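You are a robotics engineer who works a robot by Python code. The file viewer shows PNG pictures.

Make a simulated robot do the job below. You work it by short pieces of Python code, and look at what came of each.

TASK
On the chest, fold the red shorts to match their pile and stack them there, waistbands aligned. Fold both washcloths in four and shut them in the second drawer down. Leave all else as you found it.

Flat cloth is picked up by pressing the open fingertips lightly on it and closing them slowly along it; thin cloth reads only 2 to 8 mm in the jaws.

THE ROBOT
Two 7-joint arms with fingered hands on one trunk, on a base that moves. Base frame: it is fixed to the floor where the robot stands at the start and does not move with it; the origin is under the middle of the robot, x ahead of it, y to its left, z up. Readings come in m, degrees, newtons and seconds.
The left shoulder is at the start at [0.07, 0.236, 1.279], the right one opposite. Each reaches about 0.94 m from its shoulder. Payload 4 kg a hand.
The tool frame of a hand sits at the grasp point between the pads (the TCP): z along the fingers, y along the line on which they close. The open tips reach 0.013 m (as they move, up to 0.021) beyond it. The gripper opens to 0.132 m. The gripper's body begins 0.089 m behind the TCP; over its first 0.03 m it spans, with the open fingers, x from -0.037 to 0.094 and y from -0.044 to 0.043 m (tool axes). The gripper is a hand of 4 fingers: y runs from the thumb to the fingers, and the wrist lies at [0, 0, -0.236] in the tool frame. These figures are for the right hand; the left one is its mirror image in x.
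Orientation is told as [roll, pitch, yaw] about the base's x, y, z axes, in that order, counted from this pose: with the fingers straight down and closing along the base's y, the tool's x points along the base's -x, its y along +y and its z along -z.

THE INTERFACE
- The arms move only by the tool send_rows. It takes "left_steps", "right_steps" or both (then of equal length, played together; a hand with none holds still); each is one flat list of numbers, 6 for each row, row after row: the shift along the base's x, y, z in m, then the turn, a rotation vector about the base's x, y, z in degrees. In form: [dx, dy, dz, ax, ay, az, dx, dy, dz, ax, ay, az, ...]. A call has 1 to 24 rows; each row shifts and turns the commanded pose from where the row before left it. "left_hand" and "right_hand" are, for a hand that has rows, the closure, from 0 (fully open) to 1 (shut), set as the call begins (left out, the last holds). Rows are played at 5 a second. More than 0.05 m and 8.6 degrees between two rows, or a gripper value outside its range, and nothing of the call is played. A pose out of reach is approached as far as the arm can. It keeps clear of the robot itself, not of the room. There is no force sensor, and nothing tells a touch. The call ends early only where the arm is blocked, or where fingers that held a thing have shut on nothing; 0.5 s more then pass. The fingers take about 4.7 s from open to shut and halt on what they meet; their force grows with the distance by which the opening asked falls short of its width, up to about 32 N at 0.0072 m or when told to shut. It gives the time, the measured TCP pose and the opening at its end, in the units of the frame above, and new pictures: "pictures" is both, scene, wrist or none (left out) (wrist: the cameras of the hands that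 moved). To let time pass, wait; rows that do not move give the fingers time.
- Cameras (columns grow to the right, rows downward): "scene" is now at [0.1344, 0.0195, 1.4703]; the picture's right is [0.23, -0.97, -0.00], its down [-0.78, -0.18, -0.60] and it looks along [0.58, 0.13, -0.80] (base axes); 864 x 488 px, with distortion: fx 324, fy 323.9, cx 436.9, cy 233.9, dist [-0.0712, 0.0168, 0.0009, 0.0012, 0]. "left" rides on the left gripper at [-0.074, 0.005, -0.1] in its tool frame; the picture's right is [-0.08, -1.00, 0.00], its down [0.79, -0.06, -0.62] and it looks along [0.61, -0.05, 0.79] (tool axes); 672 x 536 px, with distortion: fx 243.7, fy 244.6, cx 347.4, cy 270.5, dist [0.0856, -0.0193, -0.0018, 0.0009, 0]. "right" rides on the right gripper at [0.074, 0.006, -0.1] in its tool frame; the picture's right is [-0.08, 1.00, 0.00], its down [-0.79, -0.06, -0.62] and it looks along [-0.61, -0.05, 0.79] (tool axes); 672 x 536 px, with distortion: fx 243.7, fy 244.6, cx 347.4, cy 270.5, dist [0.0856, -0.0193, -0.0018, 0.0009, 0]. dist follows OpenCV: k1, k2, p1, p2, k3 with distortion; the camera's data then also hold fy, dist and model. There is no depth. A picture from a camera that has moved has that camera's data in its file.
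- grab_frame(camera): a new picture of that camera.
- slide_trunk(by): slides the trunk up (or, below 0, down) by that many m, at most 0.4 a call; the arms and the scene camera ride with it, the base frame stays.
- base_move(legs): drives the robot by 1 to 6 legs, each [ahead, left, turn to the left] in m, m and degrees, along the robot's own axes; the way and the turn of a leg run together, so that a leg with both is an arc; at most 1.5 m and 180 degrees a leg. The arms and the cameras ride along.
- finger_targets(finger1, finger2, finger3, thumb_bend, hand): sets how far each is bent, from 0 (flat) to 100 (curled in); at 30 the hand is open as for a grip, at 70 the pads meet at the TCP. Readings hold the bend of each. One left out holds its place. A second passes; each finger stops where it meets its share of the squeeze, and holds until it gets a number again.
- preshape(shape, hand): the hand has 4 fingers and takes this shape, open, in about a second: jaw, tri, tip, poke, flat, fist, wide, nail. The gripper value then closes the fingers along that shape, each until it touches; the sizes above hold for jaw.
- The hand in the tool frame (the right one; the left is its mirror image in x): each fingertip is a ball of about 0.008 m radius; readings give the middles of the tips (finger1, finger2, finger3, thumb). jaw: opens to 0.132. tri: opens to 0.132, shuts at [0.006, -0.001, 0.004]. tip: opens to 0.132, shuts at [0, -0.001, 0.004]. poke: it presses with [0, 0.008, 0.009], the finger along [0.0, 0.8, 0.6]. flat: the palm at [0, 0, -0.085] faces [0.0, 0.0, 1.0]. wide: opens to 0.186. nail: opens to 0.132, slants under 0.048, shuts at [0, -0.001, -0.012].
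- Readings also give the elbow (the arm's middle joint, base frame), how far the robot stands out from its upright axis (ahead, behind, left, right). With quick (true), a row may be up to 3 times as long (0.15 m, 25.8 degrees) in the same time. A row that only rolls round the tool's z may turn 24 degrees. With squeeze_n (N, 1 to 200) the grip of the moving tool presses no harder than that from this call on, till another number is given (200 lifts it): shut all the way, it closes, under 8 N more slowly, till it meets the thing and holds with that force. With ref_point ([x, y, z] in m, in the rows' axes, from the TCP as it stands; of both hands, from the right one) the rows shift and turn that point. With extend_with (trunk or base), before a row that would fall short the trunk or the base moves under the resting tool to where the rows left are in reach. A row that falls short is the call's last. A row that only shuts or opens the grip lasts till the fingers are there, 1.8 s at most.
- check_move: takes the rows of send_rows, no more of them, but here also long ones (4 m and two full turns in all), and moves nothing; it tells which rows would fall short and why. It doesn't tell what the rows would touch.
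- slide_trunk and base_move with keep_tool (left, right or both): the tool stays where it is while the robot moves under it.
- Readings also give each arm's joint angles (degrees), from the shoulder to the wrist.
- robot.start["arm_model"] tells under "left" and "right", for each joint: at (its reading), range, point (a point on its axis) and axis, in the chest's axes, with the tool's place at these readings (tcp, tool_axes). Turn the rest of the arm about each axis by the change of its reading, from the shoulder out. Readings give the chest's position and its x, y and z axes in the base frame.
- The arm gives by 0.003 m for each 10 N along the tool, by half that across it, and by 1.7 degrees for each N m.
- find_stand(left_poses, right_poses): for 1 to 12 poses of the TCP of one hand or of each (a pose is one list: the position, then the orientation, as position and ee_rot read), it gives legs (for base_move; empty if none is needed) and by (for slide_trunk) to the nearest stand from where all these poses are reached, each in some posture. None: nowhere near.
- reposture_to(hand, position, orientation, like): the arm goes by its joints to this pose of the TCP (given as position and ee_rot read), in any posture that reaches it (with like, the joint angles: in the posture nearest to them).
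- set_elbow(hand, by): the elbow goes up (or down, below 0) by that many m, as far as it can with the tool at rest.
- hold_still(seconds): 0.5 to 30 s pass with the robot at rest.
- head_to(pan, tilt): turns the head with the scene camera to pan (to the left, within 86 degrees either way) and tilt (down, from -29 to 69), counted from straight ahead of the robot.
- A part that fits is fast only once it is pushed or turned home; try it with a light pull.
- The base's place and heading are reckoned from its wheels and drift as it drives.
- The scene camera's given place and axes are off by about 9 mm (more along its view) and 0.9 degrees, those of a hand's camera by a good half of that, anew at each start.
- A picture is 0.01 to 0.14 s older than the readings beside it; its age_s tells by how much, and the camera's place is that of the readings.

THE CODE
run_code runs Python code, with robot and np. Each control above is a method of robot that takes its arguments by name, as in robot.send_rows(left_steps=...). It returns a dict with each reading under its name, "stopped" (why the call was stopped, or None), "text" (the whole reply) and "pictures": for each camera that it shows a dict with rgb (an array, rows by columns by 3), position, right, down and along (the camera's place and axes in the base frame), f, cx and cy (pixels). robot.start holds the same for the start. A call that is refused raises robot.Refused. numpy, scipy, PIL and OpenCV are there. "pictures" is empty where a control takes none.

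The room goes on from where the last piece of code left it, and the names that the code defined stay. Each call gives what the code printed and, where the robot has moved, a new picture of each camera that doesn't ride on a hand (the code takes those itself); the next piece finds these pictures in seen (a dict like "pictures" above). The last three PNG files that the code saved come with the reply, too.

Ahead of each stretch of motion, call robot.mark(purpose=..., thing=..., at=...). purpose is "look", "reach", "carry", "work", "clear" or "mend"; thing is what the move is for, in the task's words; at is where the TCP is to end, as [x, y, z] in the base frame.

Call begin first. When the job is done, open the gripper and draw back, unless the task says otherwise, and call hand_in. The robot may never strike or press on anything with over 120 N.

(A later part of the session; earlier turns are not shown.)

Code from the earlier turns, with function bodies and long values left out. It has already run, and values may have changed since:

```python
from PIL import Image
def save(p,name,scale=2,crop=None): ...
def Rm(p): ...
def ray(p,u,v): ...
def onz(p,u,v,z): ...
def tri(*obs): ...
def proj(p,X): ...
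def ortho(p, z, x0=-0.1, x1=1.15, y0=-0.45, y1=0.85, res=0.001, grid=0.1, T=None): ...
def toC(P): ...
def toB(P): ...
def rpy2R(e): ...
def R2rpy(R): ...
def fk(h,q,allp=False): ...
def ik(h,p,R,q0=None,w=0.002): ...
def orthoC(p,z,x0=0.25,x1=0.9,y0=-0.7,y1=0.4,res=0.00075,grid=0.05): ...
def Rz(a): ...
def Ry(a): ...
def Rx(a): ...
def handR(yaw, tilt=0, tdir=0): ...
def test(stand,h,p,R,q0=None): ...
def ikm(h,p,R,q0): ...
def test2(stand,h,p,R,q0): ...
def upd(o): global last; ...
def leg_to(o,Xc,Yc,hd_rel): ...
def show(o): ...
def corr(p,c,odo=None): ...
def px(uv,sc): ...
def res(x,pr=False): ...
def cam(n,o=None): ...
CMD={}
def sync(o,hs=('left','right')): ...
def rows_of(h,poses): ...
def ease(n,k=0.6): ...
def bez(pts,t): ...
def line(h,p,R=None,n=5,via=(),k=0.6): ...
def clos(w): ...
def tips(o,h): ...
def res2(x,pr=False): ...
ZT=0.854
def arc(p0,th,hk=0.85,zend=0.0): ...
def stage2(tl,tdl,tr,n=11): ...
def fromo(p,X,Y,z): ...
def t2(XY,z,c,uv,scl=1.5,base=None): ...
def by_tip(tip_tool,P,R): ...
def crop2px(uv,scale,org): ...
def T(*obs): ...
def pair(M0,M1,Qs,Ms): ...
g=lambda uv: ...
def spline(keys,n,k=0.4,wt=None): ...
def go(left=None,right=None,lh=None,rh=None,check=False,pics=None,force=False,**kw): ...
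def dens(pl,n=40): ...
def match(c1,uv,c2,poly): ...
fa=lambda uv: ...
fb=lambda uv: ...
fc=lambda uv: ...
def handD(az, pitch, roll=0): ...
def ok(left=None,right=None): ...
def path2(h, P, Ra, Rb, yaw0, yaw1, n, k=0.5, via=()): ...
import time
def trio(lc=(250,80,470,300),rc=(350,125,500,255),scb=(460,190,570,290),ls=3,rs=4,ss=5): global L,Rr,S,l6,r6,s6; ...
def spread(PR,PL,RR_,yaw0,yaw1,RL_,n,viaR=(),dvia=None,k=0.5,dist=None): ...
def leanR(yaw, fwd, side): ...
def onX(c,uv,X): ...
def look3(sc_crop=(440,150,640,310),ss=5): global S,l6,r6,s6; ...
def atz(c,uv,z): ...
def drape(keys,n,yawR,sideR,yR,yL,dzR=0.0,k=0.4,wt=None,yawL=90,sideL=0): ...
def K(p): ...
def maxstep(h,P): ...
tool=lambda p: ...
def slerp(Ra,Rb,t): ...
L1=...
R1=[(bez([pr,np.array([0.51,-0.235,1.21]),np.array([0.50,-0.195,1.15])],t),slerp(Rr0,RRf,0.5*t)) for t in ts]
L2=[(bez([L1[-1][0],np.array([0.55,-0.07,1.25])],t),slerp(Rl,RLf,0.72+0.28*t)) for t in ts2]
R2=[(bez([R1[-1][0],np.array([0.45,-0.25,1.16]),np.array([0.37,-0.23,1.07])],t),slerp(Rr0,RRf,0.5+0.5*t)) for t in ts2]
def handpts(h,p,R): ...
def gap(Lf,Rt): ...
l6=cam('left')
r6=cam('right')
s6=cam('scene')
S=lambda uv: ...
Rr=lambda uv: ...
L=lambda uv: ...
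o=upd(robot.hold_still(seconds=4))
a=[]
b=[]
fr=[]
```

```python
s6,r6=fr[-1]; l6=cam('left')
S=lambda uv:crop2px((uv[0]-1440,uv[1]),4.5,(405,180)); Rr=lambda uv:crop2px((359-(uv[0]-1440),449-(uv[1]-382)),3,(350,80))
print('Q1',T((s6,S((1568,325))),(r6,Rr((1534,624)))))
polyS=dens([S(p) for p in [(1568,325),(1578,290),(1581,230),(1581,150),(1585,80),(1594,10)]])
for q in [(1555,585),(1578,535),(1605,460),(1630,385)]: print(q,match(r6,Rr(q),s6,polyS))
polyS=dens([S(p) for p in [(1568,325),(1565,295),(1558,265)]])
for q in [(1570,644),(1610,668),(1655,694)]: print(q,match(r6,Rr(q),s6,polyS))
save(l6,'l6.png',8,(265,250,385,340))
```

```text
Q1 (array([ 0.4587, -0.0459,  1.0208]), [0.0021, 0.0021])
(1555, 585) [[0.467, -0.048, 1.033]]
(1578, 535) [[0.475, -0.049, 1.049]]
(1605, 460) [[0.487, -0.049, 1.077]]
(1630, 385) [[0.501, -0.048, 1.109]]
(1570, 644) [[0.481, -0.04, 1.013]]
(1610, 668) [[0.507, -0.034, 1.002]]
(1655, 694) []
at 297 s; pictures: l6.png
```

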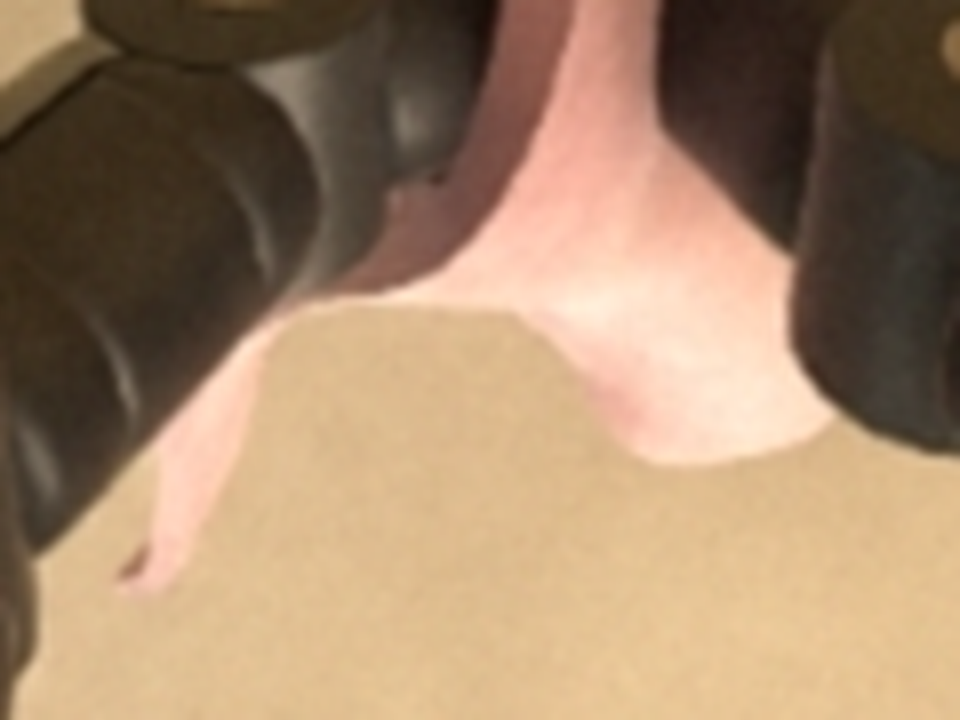

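```python
Rq=handD(20,24,180); Pq=np.array([0.484,-0.0445,1.028])-0.004*Rq[:,2]
p0,R_0=CMD['right']; ts=ease(12,0.6); zq=np.array([0.9,0.15,-0.4])
Rt=[(bez([p0,np.array([0.375,-0.10,1.07]),Pq-0.10*zq,Pq-0.05*zq,Pq],t),slerp(R_0,Rq,min(1,t/0.7))) for t in ts]
print(ok(right=Rt),maxstep('right',Rt)); print([r[0].round(3) for r in Rt[5:]])
robot.mark(purpose='reach',thing='pink washcloth, second corner',at=toB(Pq).tolist())
o=go(right=Rt); print(tips(o,'right').round(3))
look3((380,170,540,320),6)
Image.fromarray(r6['rgb']).crop((230,120,460,350)).resize((920,920),Image.LANCZOS).rotate(180).save('r6.png')
```

```text
every row is in reach [0.031 2.771]
[array([ 0.402, -0.078,  1.062]), array([ 0.416, -0.066,  1.057]), array([ 0.432, -0.057,  1.051]), array([ 0.447, -0.052,  1.044]), array([ 0.461, -0.049,  1.038]), array([ 0.473, -0.047,  1.033]), array([ 0.481, -0.046,  1.03 ])]
right at [ 0.4804 -0.0453  1.0295] err mm [-0.2  0.5 -0.1] deg [-0.   0.1  0.1] w 0.0462 bend [0.0, 56.0, 5.0, 56.0] t 299.5
[[ 0.426  0.045  1.013]
 [ 0.474 -0.014  1.027]
 [ 0.449  0.048  1.053]
 [ 0.495 -0.074  1.028]]
at 299 s; pictures: scene, l6.png, s6.png, r6.png
```

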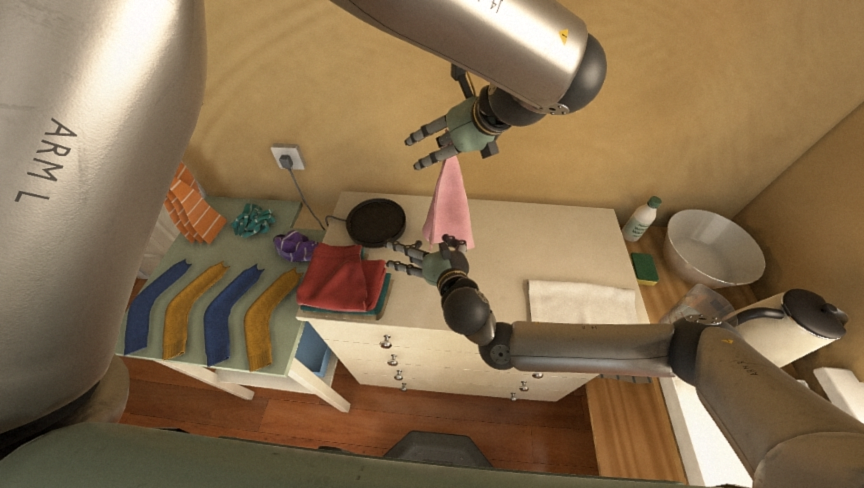

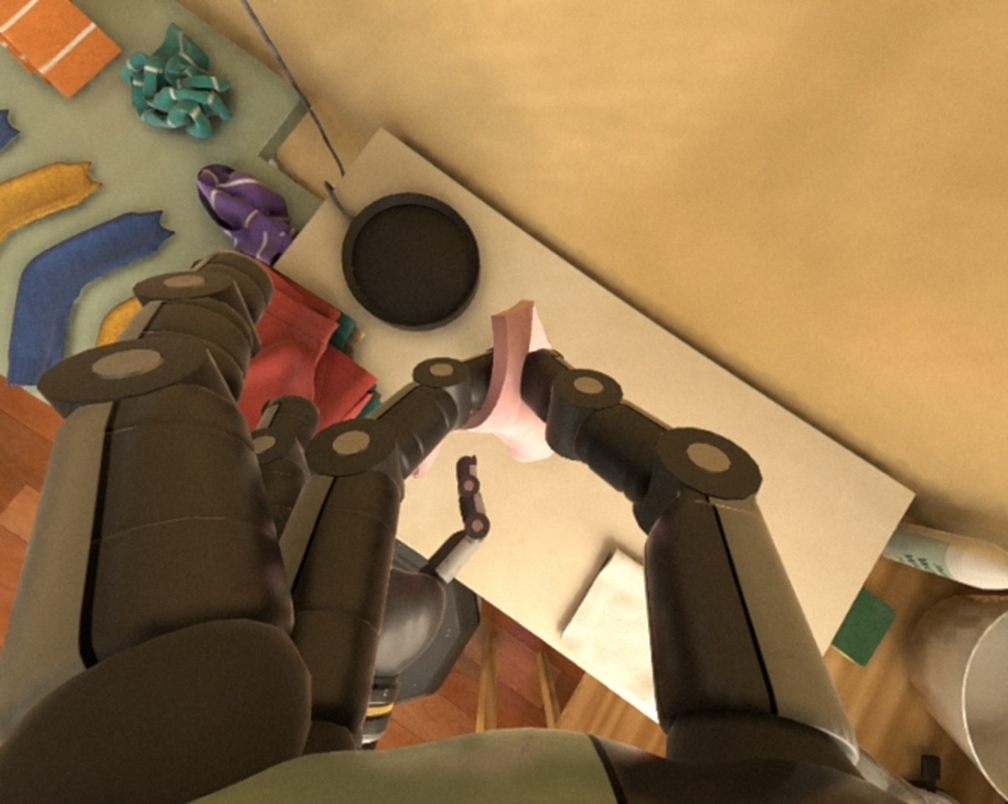

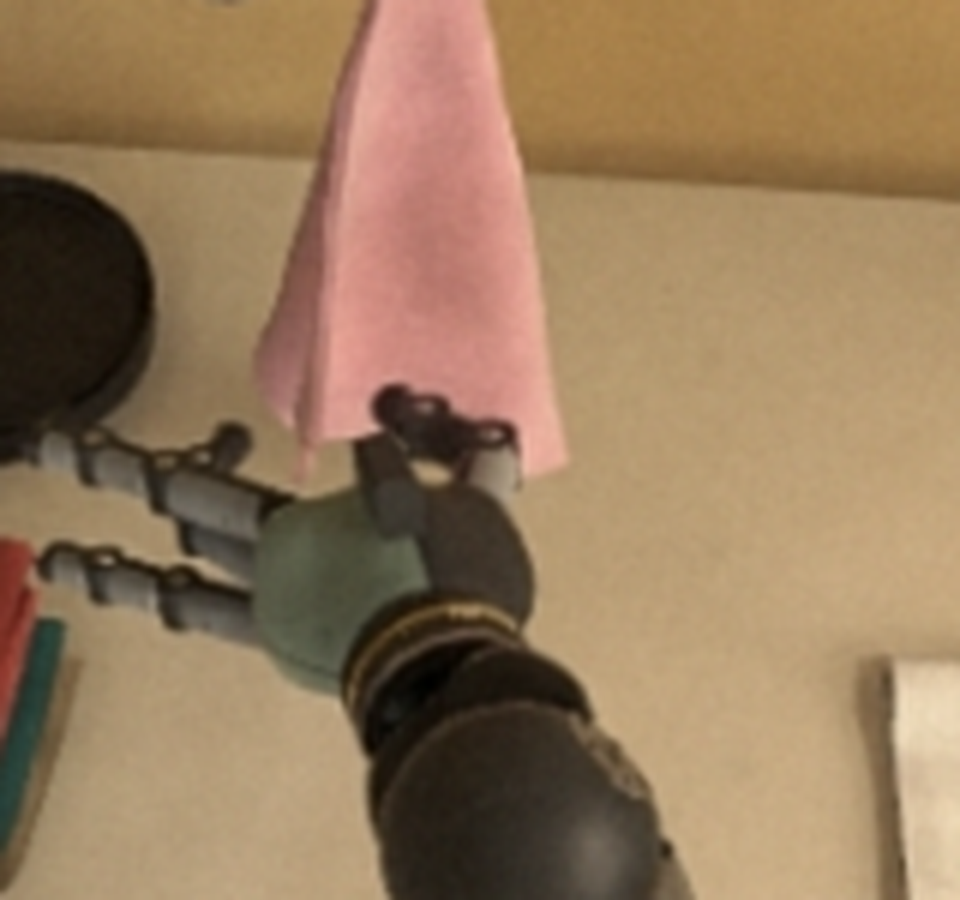

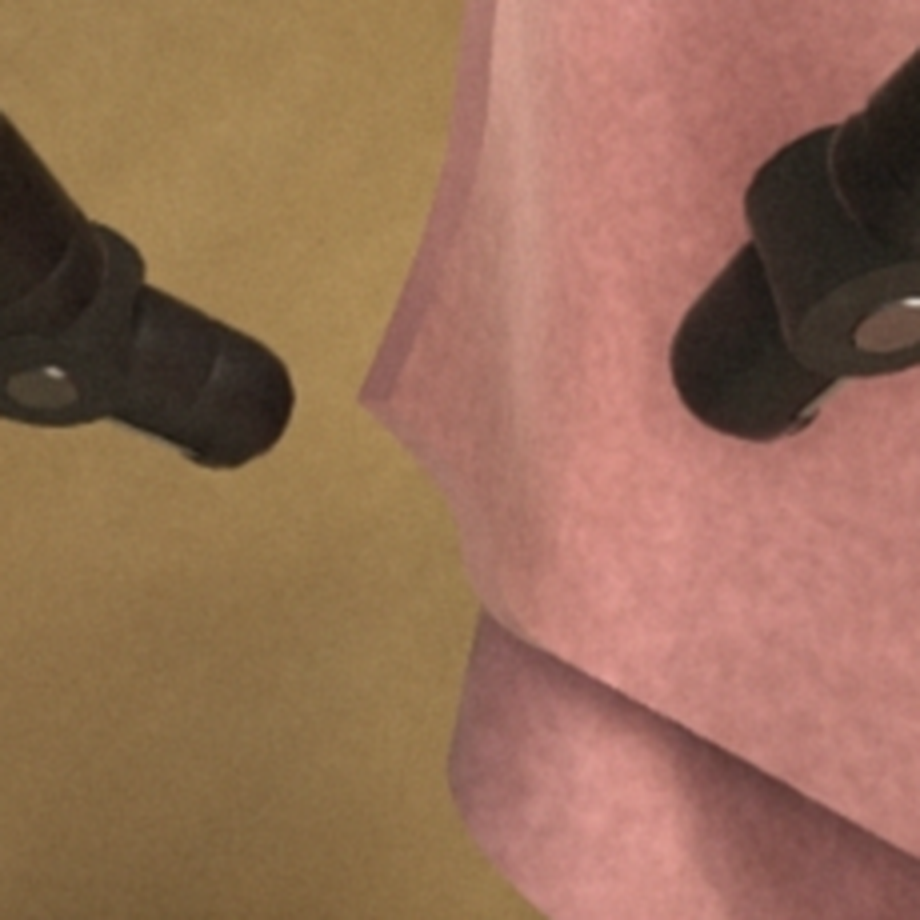

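```python
Rr=lambda uv:crop2px((919-uv[0],919-uv[1]),4,(230,120))
pc=toC(o['right_position']); Rt_=CMD['right'][1]
P_,e=T((r6,Rr((372,401))),(s6,S((300,482))),(l6,g((417,476)))); print(P_,e,tool(P_))
```

```text
[ 0.4583 -0.0359  1.024 ] [0.0041, 0.0006, 0.0042] [ 0.0122  0.0164 -0.0138]
at 299 s; pictures: none, as the robot has not moved
```

```python
p0,R_0=CMD['right']
o=go(right=line('right',p0+R_0@np.array([-0.003,0.003,0.002]),n=9,k=0.3),rh=1.0); show(o)
r6=cam('right'); Image.fromarray(r6['rgb']).crop((230,120,460,350)).resize((920,920),Image.LANCZOS).rotate(180).save('r6.png')
yL,yR=0.005,-0.240
pl,Rl=CMD['left']; pr,Rr0=CMD['right']; n=20; ts=ease(n,0.55)
PL=np.array([0.40,yL,1.165]); PR=np.array([0.40,yR,1.165])
d0=pr-pl; d1=PR-PL; Lf=[];Rt=[]
for t in ts:
    p=bez([pl,np.array([0.54,-0.03,1.27]),np.array([0.46,0.0,1.24]),PL],t)
    d=bez([d0/np.linalg.norm(d0),np.array([-0.3,-0.65,-0.75]),d1/np.linalg.norm(d1)],t); d*= (np.linalg.norm(d0)*(1-t)+np.linalg.norm(d1)*t)/np.linalg.norm(d)
    Lf.append((p,slerp(Rl,leanR(90,10,0),t))); Rt.append((p+d,slerp(Rr0,leanR(90,10,0),t)))
print(ok(Lf,Rt),maxstep('left',Lf),maxstep('right',Rt),min(gap(Lf,Rt)))
keys=[(0.357,1.11,10),(0.51,0.99,14),(0.44,0.94,22),(0.383,0.885,38)]
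L2=Lf[1::2]+[(np.array([x,yL,z]),leanR(90,f,0)) for x,z,f in keys]; R2=Rt[1::2]+[(np.array([x,yR,z]),leanR(90,f,0)) for x,z,f in keys]
print(robot.check_move(left_steps=rows_of('left',L2),right_steps=rows_of('right',R2))['text'])
```

```text
right at [ 0.4817 -0.0406  1.0311] err mm [-0.7  1.3 -0.5] deg [0.  0.1 0.2] w 0.0 bend [26.0, 69.0, 15.0, 70.0] t 304.6
left C [ 0.5512 -0.069   1.2508] rpyC [ -0.2 -41.8  32.1] w 0.0 bend [26.0, 70.0, 27.0, 70.0] q [131.7, -13.9, -130.4, 88.3, -68.8, 9.3, -55.0]
right C [ 0.4817 -0.0406  1.0311] rpyC [  0.1 -65.9  20.1] w 0.0 bend [26.0, 69.0, 15.0, 70.0] q [44.3, 25.1, -98.2, 106.8, 47.8, -55.1, -50.8]
t 304.6 base C [-0.0835 -0.0894] 0.4 chest z 1.417
every row is in reach [0.015 4.462] [0.021 5.849] 0.135
every row is in reach
left fingertips at the last pose, as now bent (base frame): [[0.219, 0.242, 0.834], [0.276, 0.264, 0.876], [0.249, 0.208, 0.835], [0.283, 0.27, 0.887]]
right fingertips at the last pose, as now bent (base frame): [[0.415, 0.028, 0.834], [0.439, 0.082, 0.875], [0.376, 0.054, 0.831], [0.448, 0.09, 0.885]]
at 305 s; pictures: scene, r6.png
```

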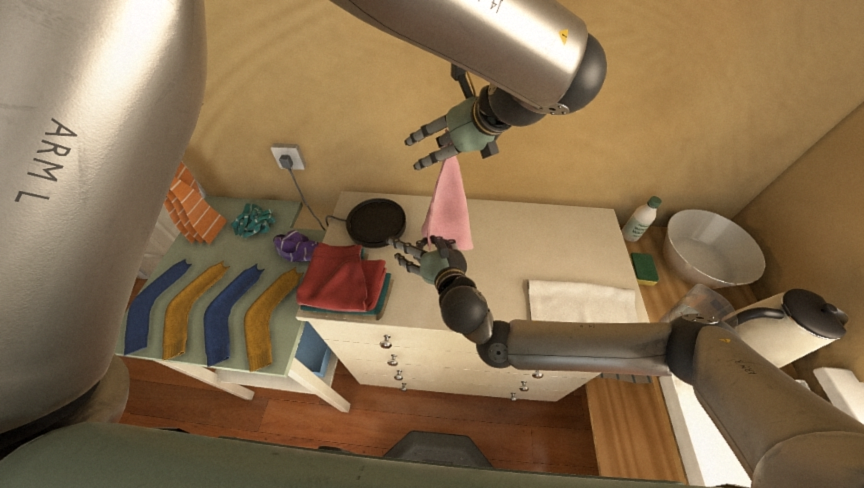

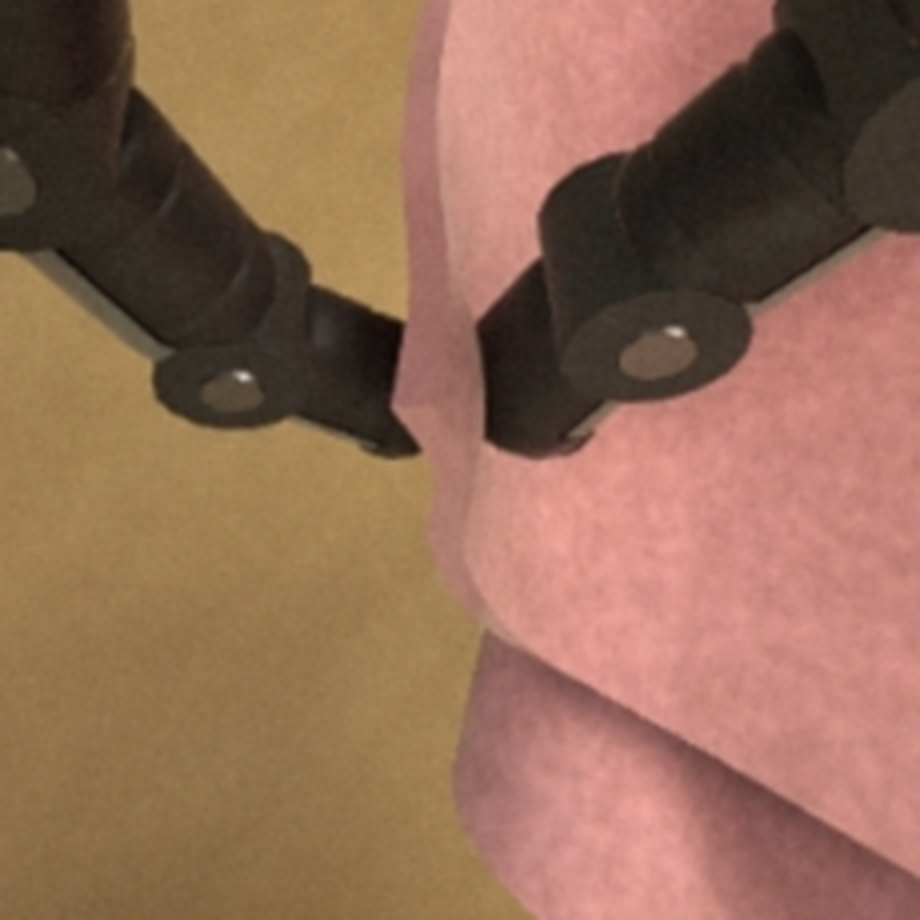

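```python
yL,yR=0.004,-0.237
PL=np.array([0.39,yL,1.165]); PR=np.array([0.39,yR,1.165]); n=24; ts=ease(n,0.7)
d0=pr-pl; d1=PR-PL; Lf=[];Rt=[]
for t in ts:
    p=bez([pl,np.array([0.54,-0.04,1.27]),np.array([0.44,-0.01,1.24]),PL],t)
    d=bez([d0/np.linalg.norm(d0),np.array([-0.3,-0.65,-0.75]),d1/np.linalg.norm(d1)],t); d*= (np.linalg.norm(d0)*(1-t)+np.linalg.norm(d1)*t)/np.linalg.norm(d)
    Lf.append((p,slerp(Rl,leanR(90,10,0),t))); Rt.append((p+d,slerp(Rr0,leanR(90,10,0),t)))
robot.mark(purpose='work',thing='pink washcloth: spread it by two corners',at=toB(PL).tolist())
o=go(left=Lf,right=Rt); show(o); time.sleep(1.5)
look3((340,180,600,360),4)
```

```text
left at [0.3909 0.0049 1.1656] err mm [0.9 0.9 0.6] deg [-0.1 -0.   0. ] w 0.0 bend [26.0, 70.0, 27.0, 70.0] t 310.4
right at [ 0.3888 -0.236   1.165 ] err mm [-1.2  1.   0. ] deg [ 0.  -0.  -0.1] w 0.0 bend [26.0, 69.0, 15.0, 70.0] t 310.4
left C [0.3909 0.0049 1.1656] rpyC [-10.    0.1  90. ] w 0.0 bend [26.0, 70.0, 27.0, 70.0] q [122.0, 24.3, -116.7, 121.2, -65.0, 8.3, 3.9]
right C [ 0.3888 -0.236   1.165 ] rpyC [-10.    0.   89.9] w 0.0 bend [26.0, 69.0, 15.0, 70.0] q [107.5, 37.2, -99.5, 123.7, -82.7, 2.1, -3.7]
t 310.4 base C [-0.0835 -0.0894] 0.4 chest z 1.4172
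at 312 s; pictures: scene, l6.png, r6.png, s6.png
```

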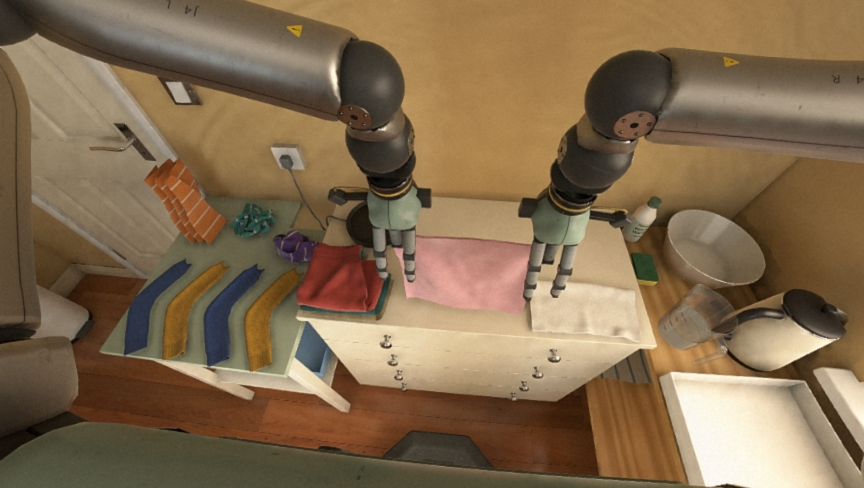

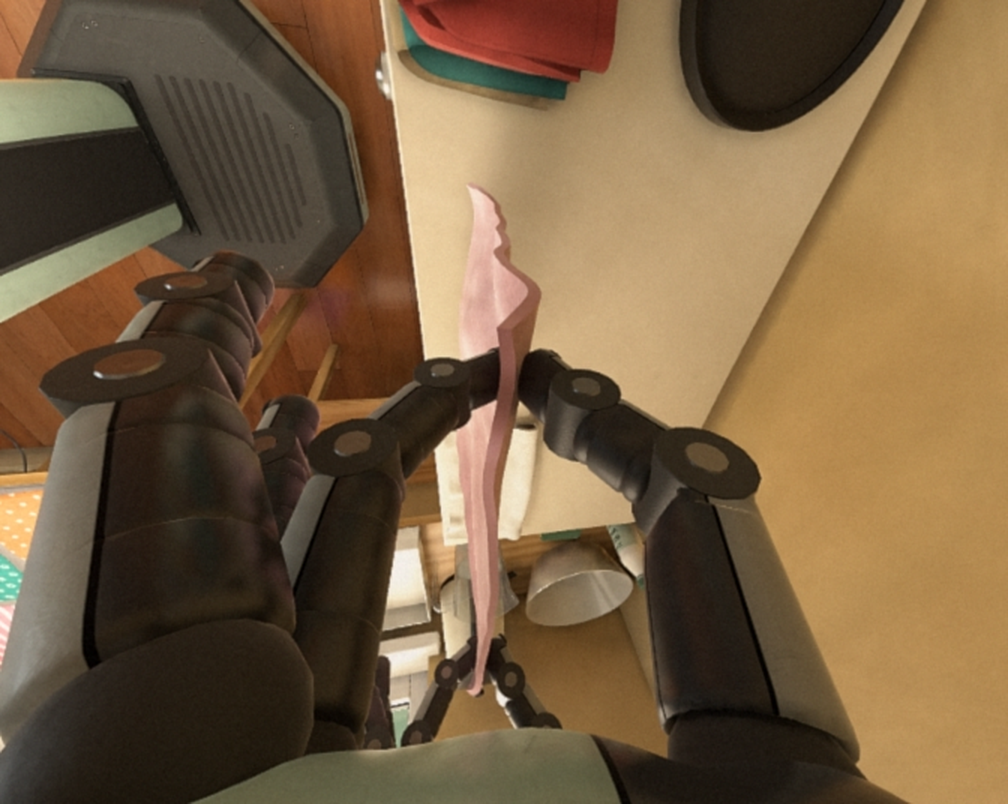

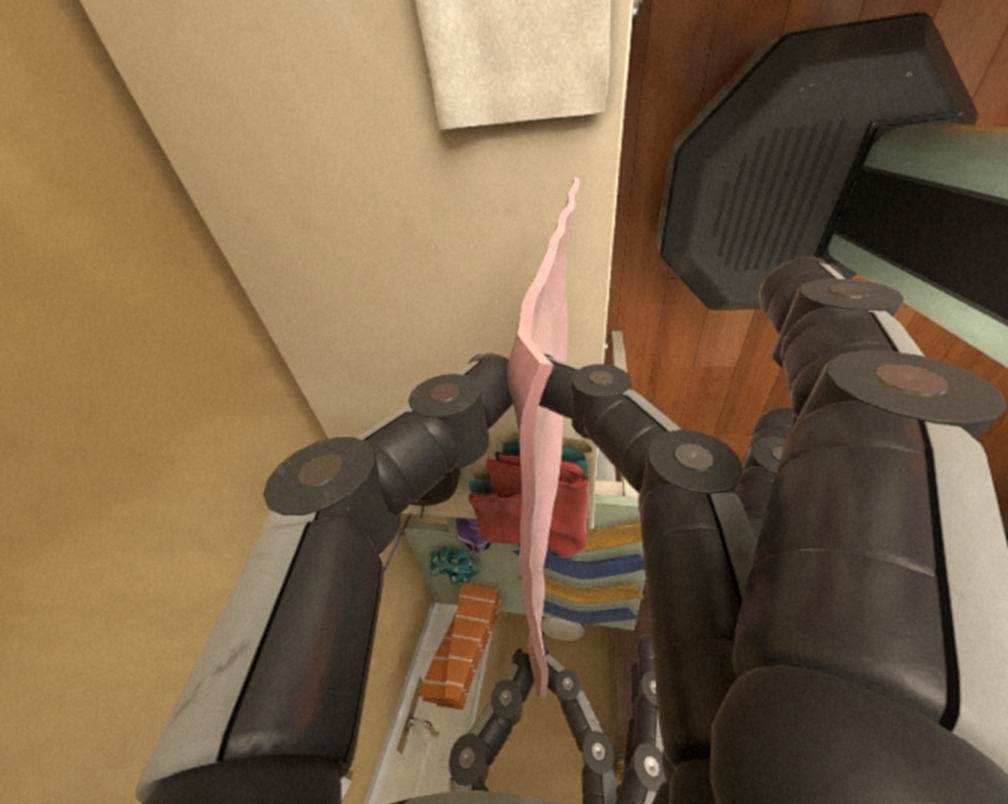

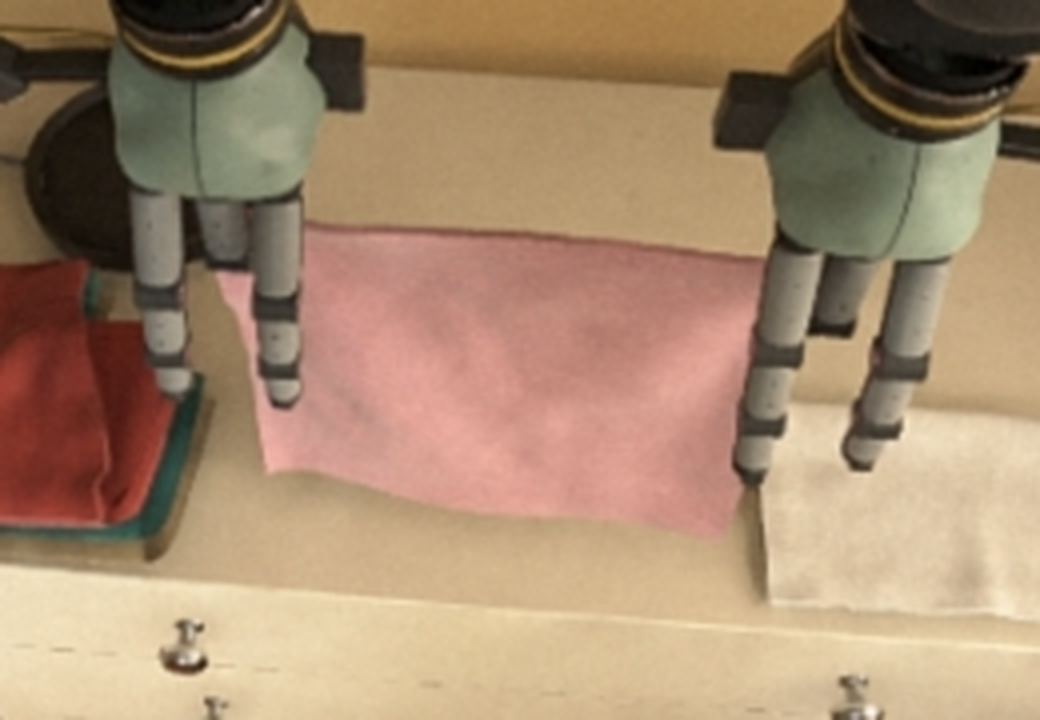

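```python
print('BL',T((s6,S((267,473))),(l6,g((471,184)))))
print('BR',T((s6,S((722,538))),(r6,g((577,178)))))
for h,c,q,c2,q2 in (('left',l6,(507,330),r6,(543,697)),('right',r6,(543,360),l6,(474,695))):
    p,e=T((c,g(q)),(c2,g(q2))); print(h,p,e,(CMD[h][1].T@(p-toC(o[h+'_position']))).round(4))
print(atz(s6,S((767,602)),ZT+0.006),atz(s6,S((150,558)),ZT+0.004),atz(s6,S((212,400)),ZT+0.004), atz(s6,S((500,607)),ZT))
```

```text
BL (array([0.3952, 0.0201, 0.8999]), [0.0036, 0.0036])
BR (array([ 0.3833, -0.2576,  0.8955]), [0.0016, 0.0016])
left [0.3867 0.0267 1.1718] [0.0033, 0.0033] [-0.0218  0.003  -0.0068]
right [ 0.3754 -0.2546  1.1775] [0.0007, 0.0007] [ 0.0186  0.011  -0.0146]
[ 0.359 -0.292  0.86 ] [0.353 0.087 0.858] [0.467 0.068 0.858] [ 0.344 -0.131  0.854]
at 312 s; pictures: none, as the robot has not moved
```

```python
def drape(keys,n,yawR,sideR,yR,yL,dzR=0.0,k=0.4,wt=None,yawL=90,sideL=0):
    KK=spline(keys,n,k,wt)
    return [(np.array([x,yL,z]),leanR(yawL,f,sideL)) for x,_,z,f in KK],[(np.array([x,yR,z+dzR]),leanR(yawR,f,sideR)) for x,_,z,f in KK]
keys=[(0.39,0,1.165,10),(0.364,0,1.143,10),(0.360,0,1.120,10),(0.39,0,1.094,11),(0.45,0,1.045,12),(0.515,0,0.995,14)]
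Lf,Rt=drape(keys,22,90,0,yR,yL,0.001,wt=[0,6,9,12,16.5,22],k=0.4)
robot.mark(purpose='work',thing='pink washcloth: fold in half',at=toB([0.385,yL,0.885]).tolist())
o=go(left=Lf,right=Rt); look3((340,180,600,360),4); orthoC(s6,ZT+0.003,0.30,0.62,-0.35,0.1,0.0005).save('o.png')
save(l6,'l6.png',1.5); save(r6,'r6.png',1.5)
```

```text
left at [0.5156 0.0035 0.9952] err mm [ 0.6 -0.5  0.2] deg [ 0.2  0.1 -0.2] w 0.0 bend [26.0, 70.0, 27.0, 70.0] t 316.4
right at [ 0.5145 -0.236   0.9958] err mm [-0.5  1.  -0.2] deg [-0.   0.3  0.1] w 0.0 bend [26.0, 69.0, 15.0, 70.0] t 316.4
at 317 s; pictures: scene, o.png, l6.png, r6.png
```

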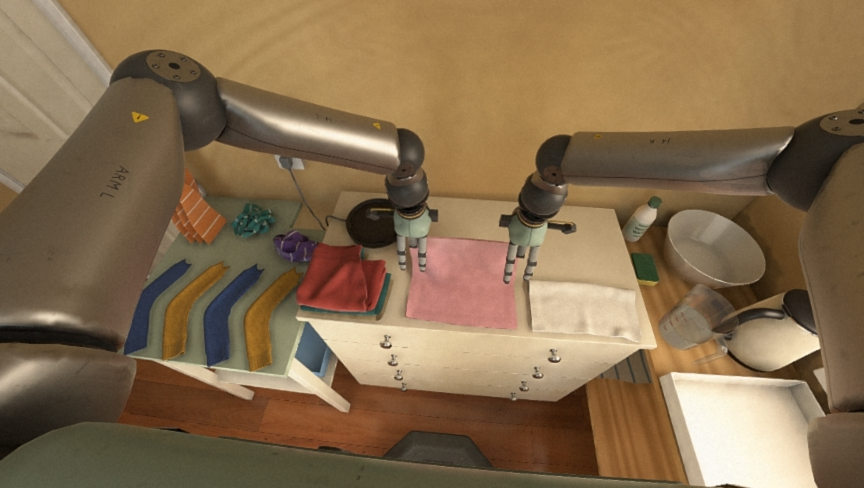

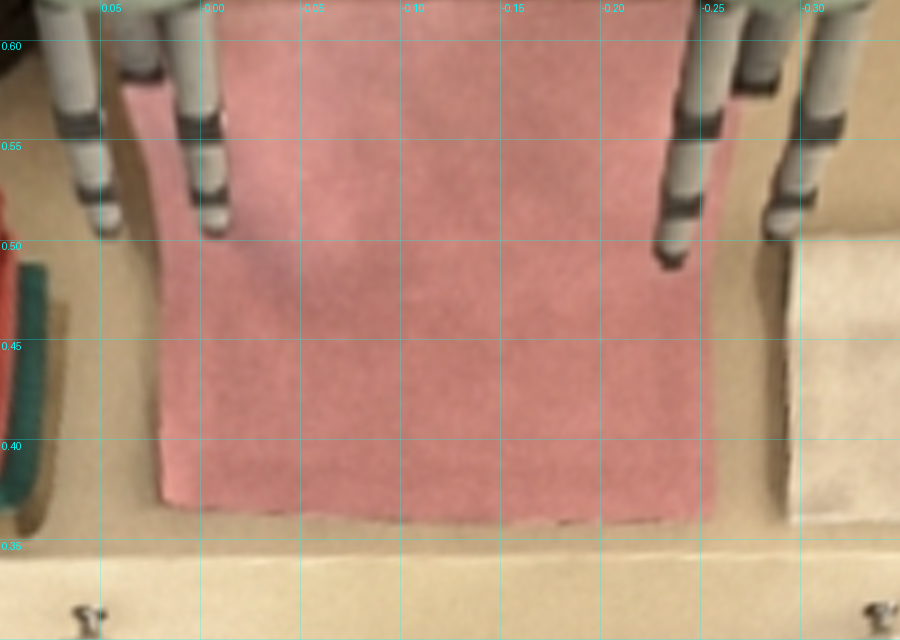

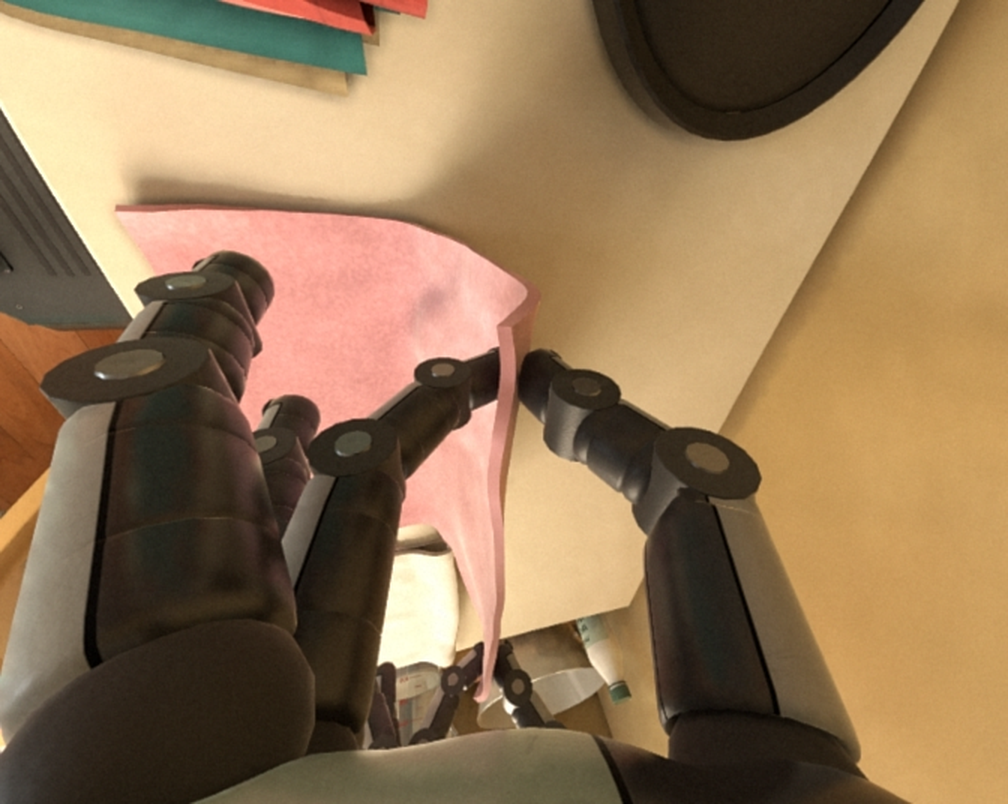

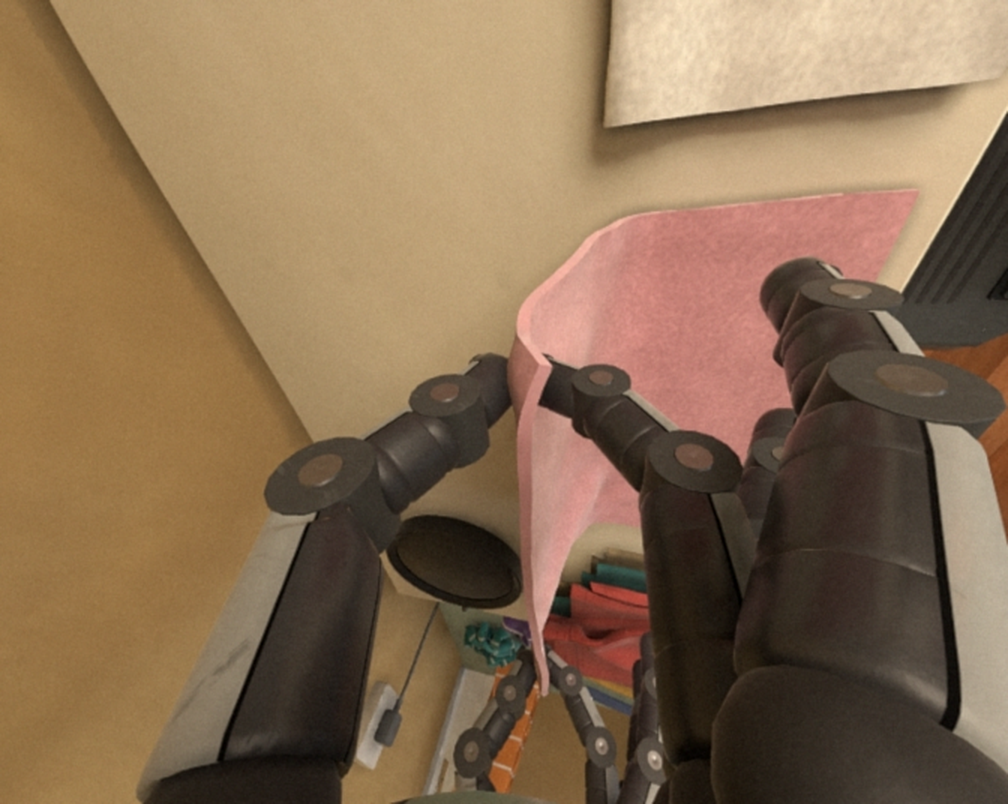

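```python
keys=[(0.515,0,0.995,14),(0.494,0,0.981,16),(0.463,0,0.966,19),(0.427,0,0.939,25),(0.396,0,0.908,32),(0.381,0,0.886,38)]
KK=spline(keys,15,0.6); tt=ease(15,0.6)
Lf=[(np.array([x,yL-0.004*t,z]),leanR(90,f,0)) for (x,_,z,f),t in zip(KK,tt)]
Rt=[(np.array([x,yR-0.003*t,z]),leanR(90,f,0)) for (x,_,z,f),t in zip(KK,tt)]
o=go(left=Lf,right=Rt); print(tips(o,'left').round(3),tips(o,'right').round(3))
look3((340,200,600,380),4)
save(l6,'l6.png',1.5); save(r6,'r6.png',1.5)
```

```text
left at [0.3819 0.0006 0.8869] err mm [0.9 0.6 0.9] deg [-0.2 -0.1 -0.1] w 0.0 bend [26.0, 70.0, 27.0, 71.0] t 320.4
right at [ 0.3792 -0.2396  0.886 ] err mm [-1.8  0.4  0. ] deg [ 0.   0.3 -0.2] w 0.0 bend [26.0, 69.0, 15.0, 70.0] t 320.4
[[ 0.323  0.024  0.835]
 [ 0.381 -0.     0.878]
 [ 0.322 -0.022  0.837]
 [ 0.387  0.001  0.888]] [[ 0.32  -0.262  0.835]
 [ 0.374 -0.24   0.876]
 [ 0.308 -0.216  0.833]
 [ 0.386 -0.239  0.886]]
at 321 s; pictures: scene, s6.png, l6.png, r6.png
```

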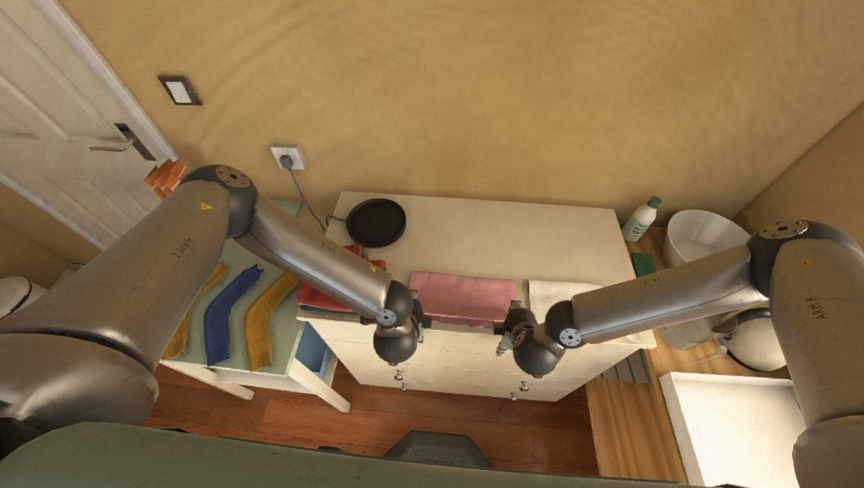

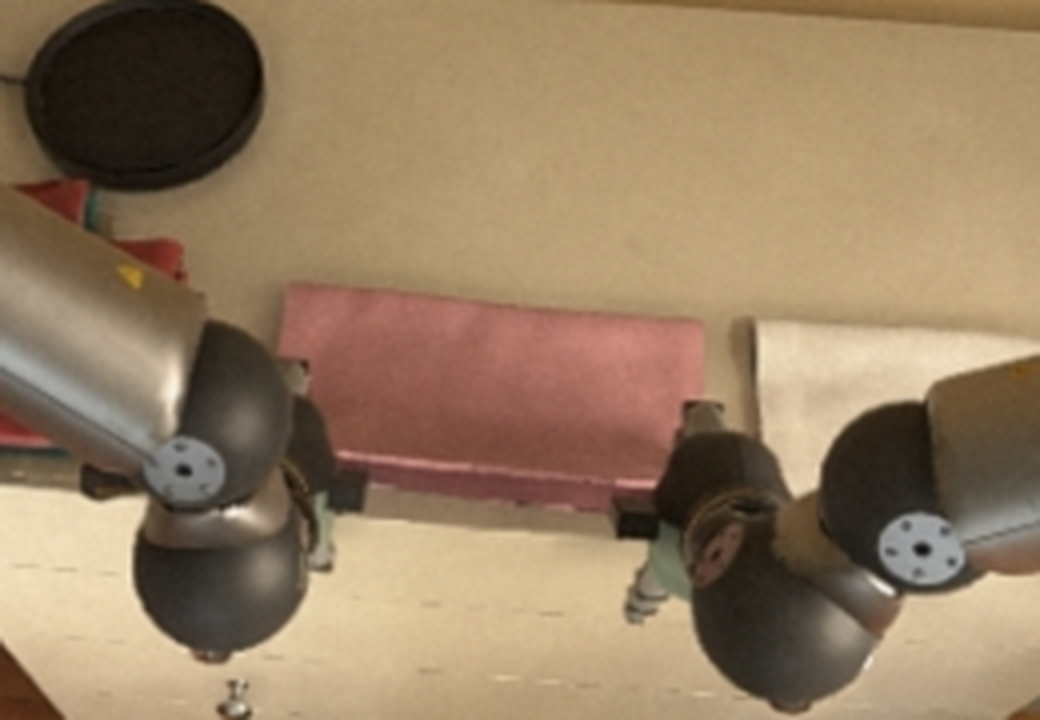

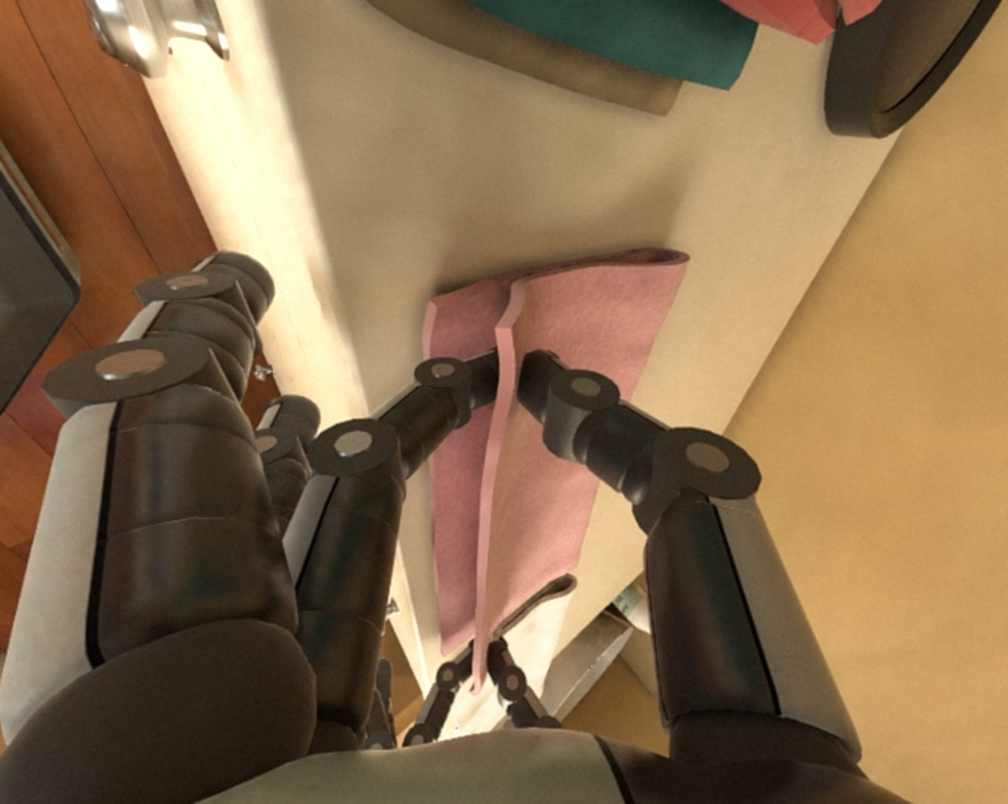

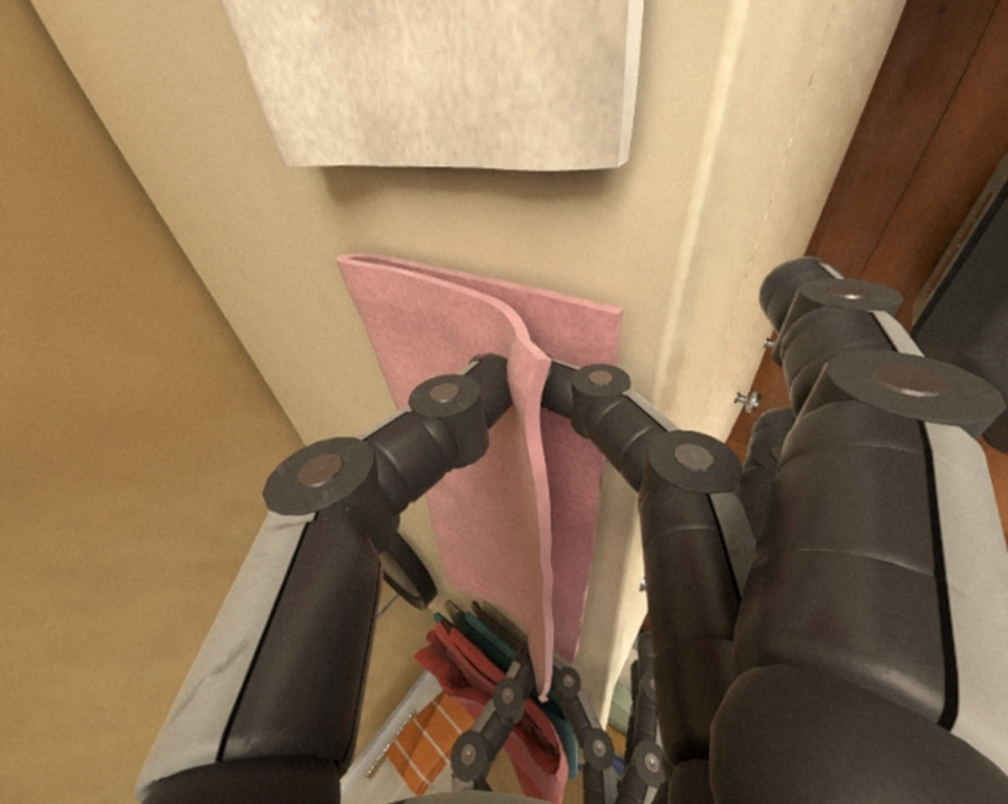

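```python
pl,Rl=CMD['left']; pr,Rr_=CMD['right']
dl=[(0,0,0.002),(0,0,0.004),(-0.001,0,0.006),(-0.003,0,0.007),(-0.008,0,0.008),(-0.018,0,0.010),(-0.032,0,0.016),(-0.046,0.003,0.030),(-0.056,0.008,0.05),(-0.060,0.012,0.065)]
Lf=[(pl+np.array(d),Ry(max(0,i-5)*3.0)@Rl) for i,d in enumerate(dl)]; Rt=[(pr+np.array(d)*(1,-1,1),Ry(max(0,i-5)*3.0)@Rr_) for i,d in enumerate(dl)]
robot.mark(purpose='clear',thing='pink washcloth',at=toB(Lf[-1][0]).tolist())
o=go(left=Lf,right=Rt,lh=clos(0.04),rh=clos(0.04)); show(o)
look3((340,200,660,400),3); save(l6,'l6.png',1.5); save(r6,'r6.png',1.5)
```

```text
left at [0.3221 0.0123 0.9516] err mm [1.1 0.3 0.6] deg [ 0.   0.1 -0.1] w 0.0426 bend [0.0, 58.0, 0.0, 57.0] t 323.1
right at [ 0.32   -0.251   0.9508] err mm [-1.   1.  -0.2] deg [0.1 0.3 0.3] w 0.0409 bend [2.0, 58.0, 1.0, 57.0] t 323.1
left C [0.3221 0.0123 0.9516] rpyC [-25.9  -0.   89.9] w 0.0426 bend [0.0, 58.0, 0.0, 57.0] q [80.0, 21.9, -118.4, 124.9, -74.8, -51.2, 14.3]
right C [ 0.32   -0.251   0.9508] rpyC [-25.7  -0.1  90.3] w 0.0409 bend [2.0, 58.0, 1.0, 57.0] q [66.8, 41.3, -103.9, 128.9, -74.3, -57.6, -6.2]
t 323.1 base C [-0.0835 -0.0894] 0.4 chest z 1.4165
at 323 s; pictures: scene, s6.png, l6.png, r6.png
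```

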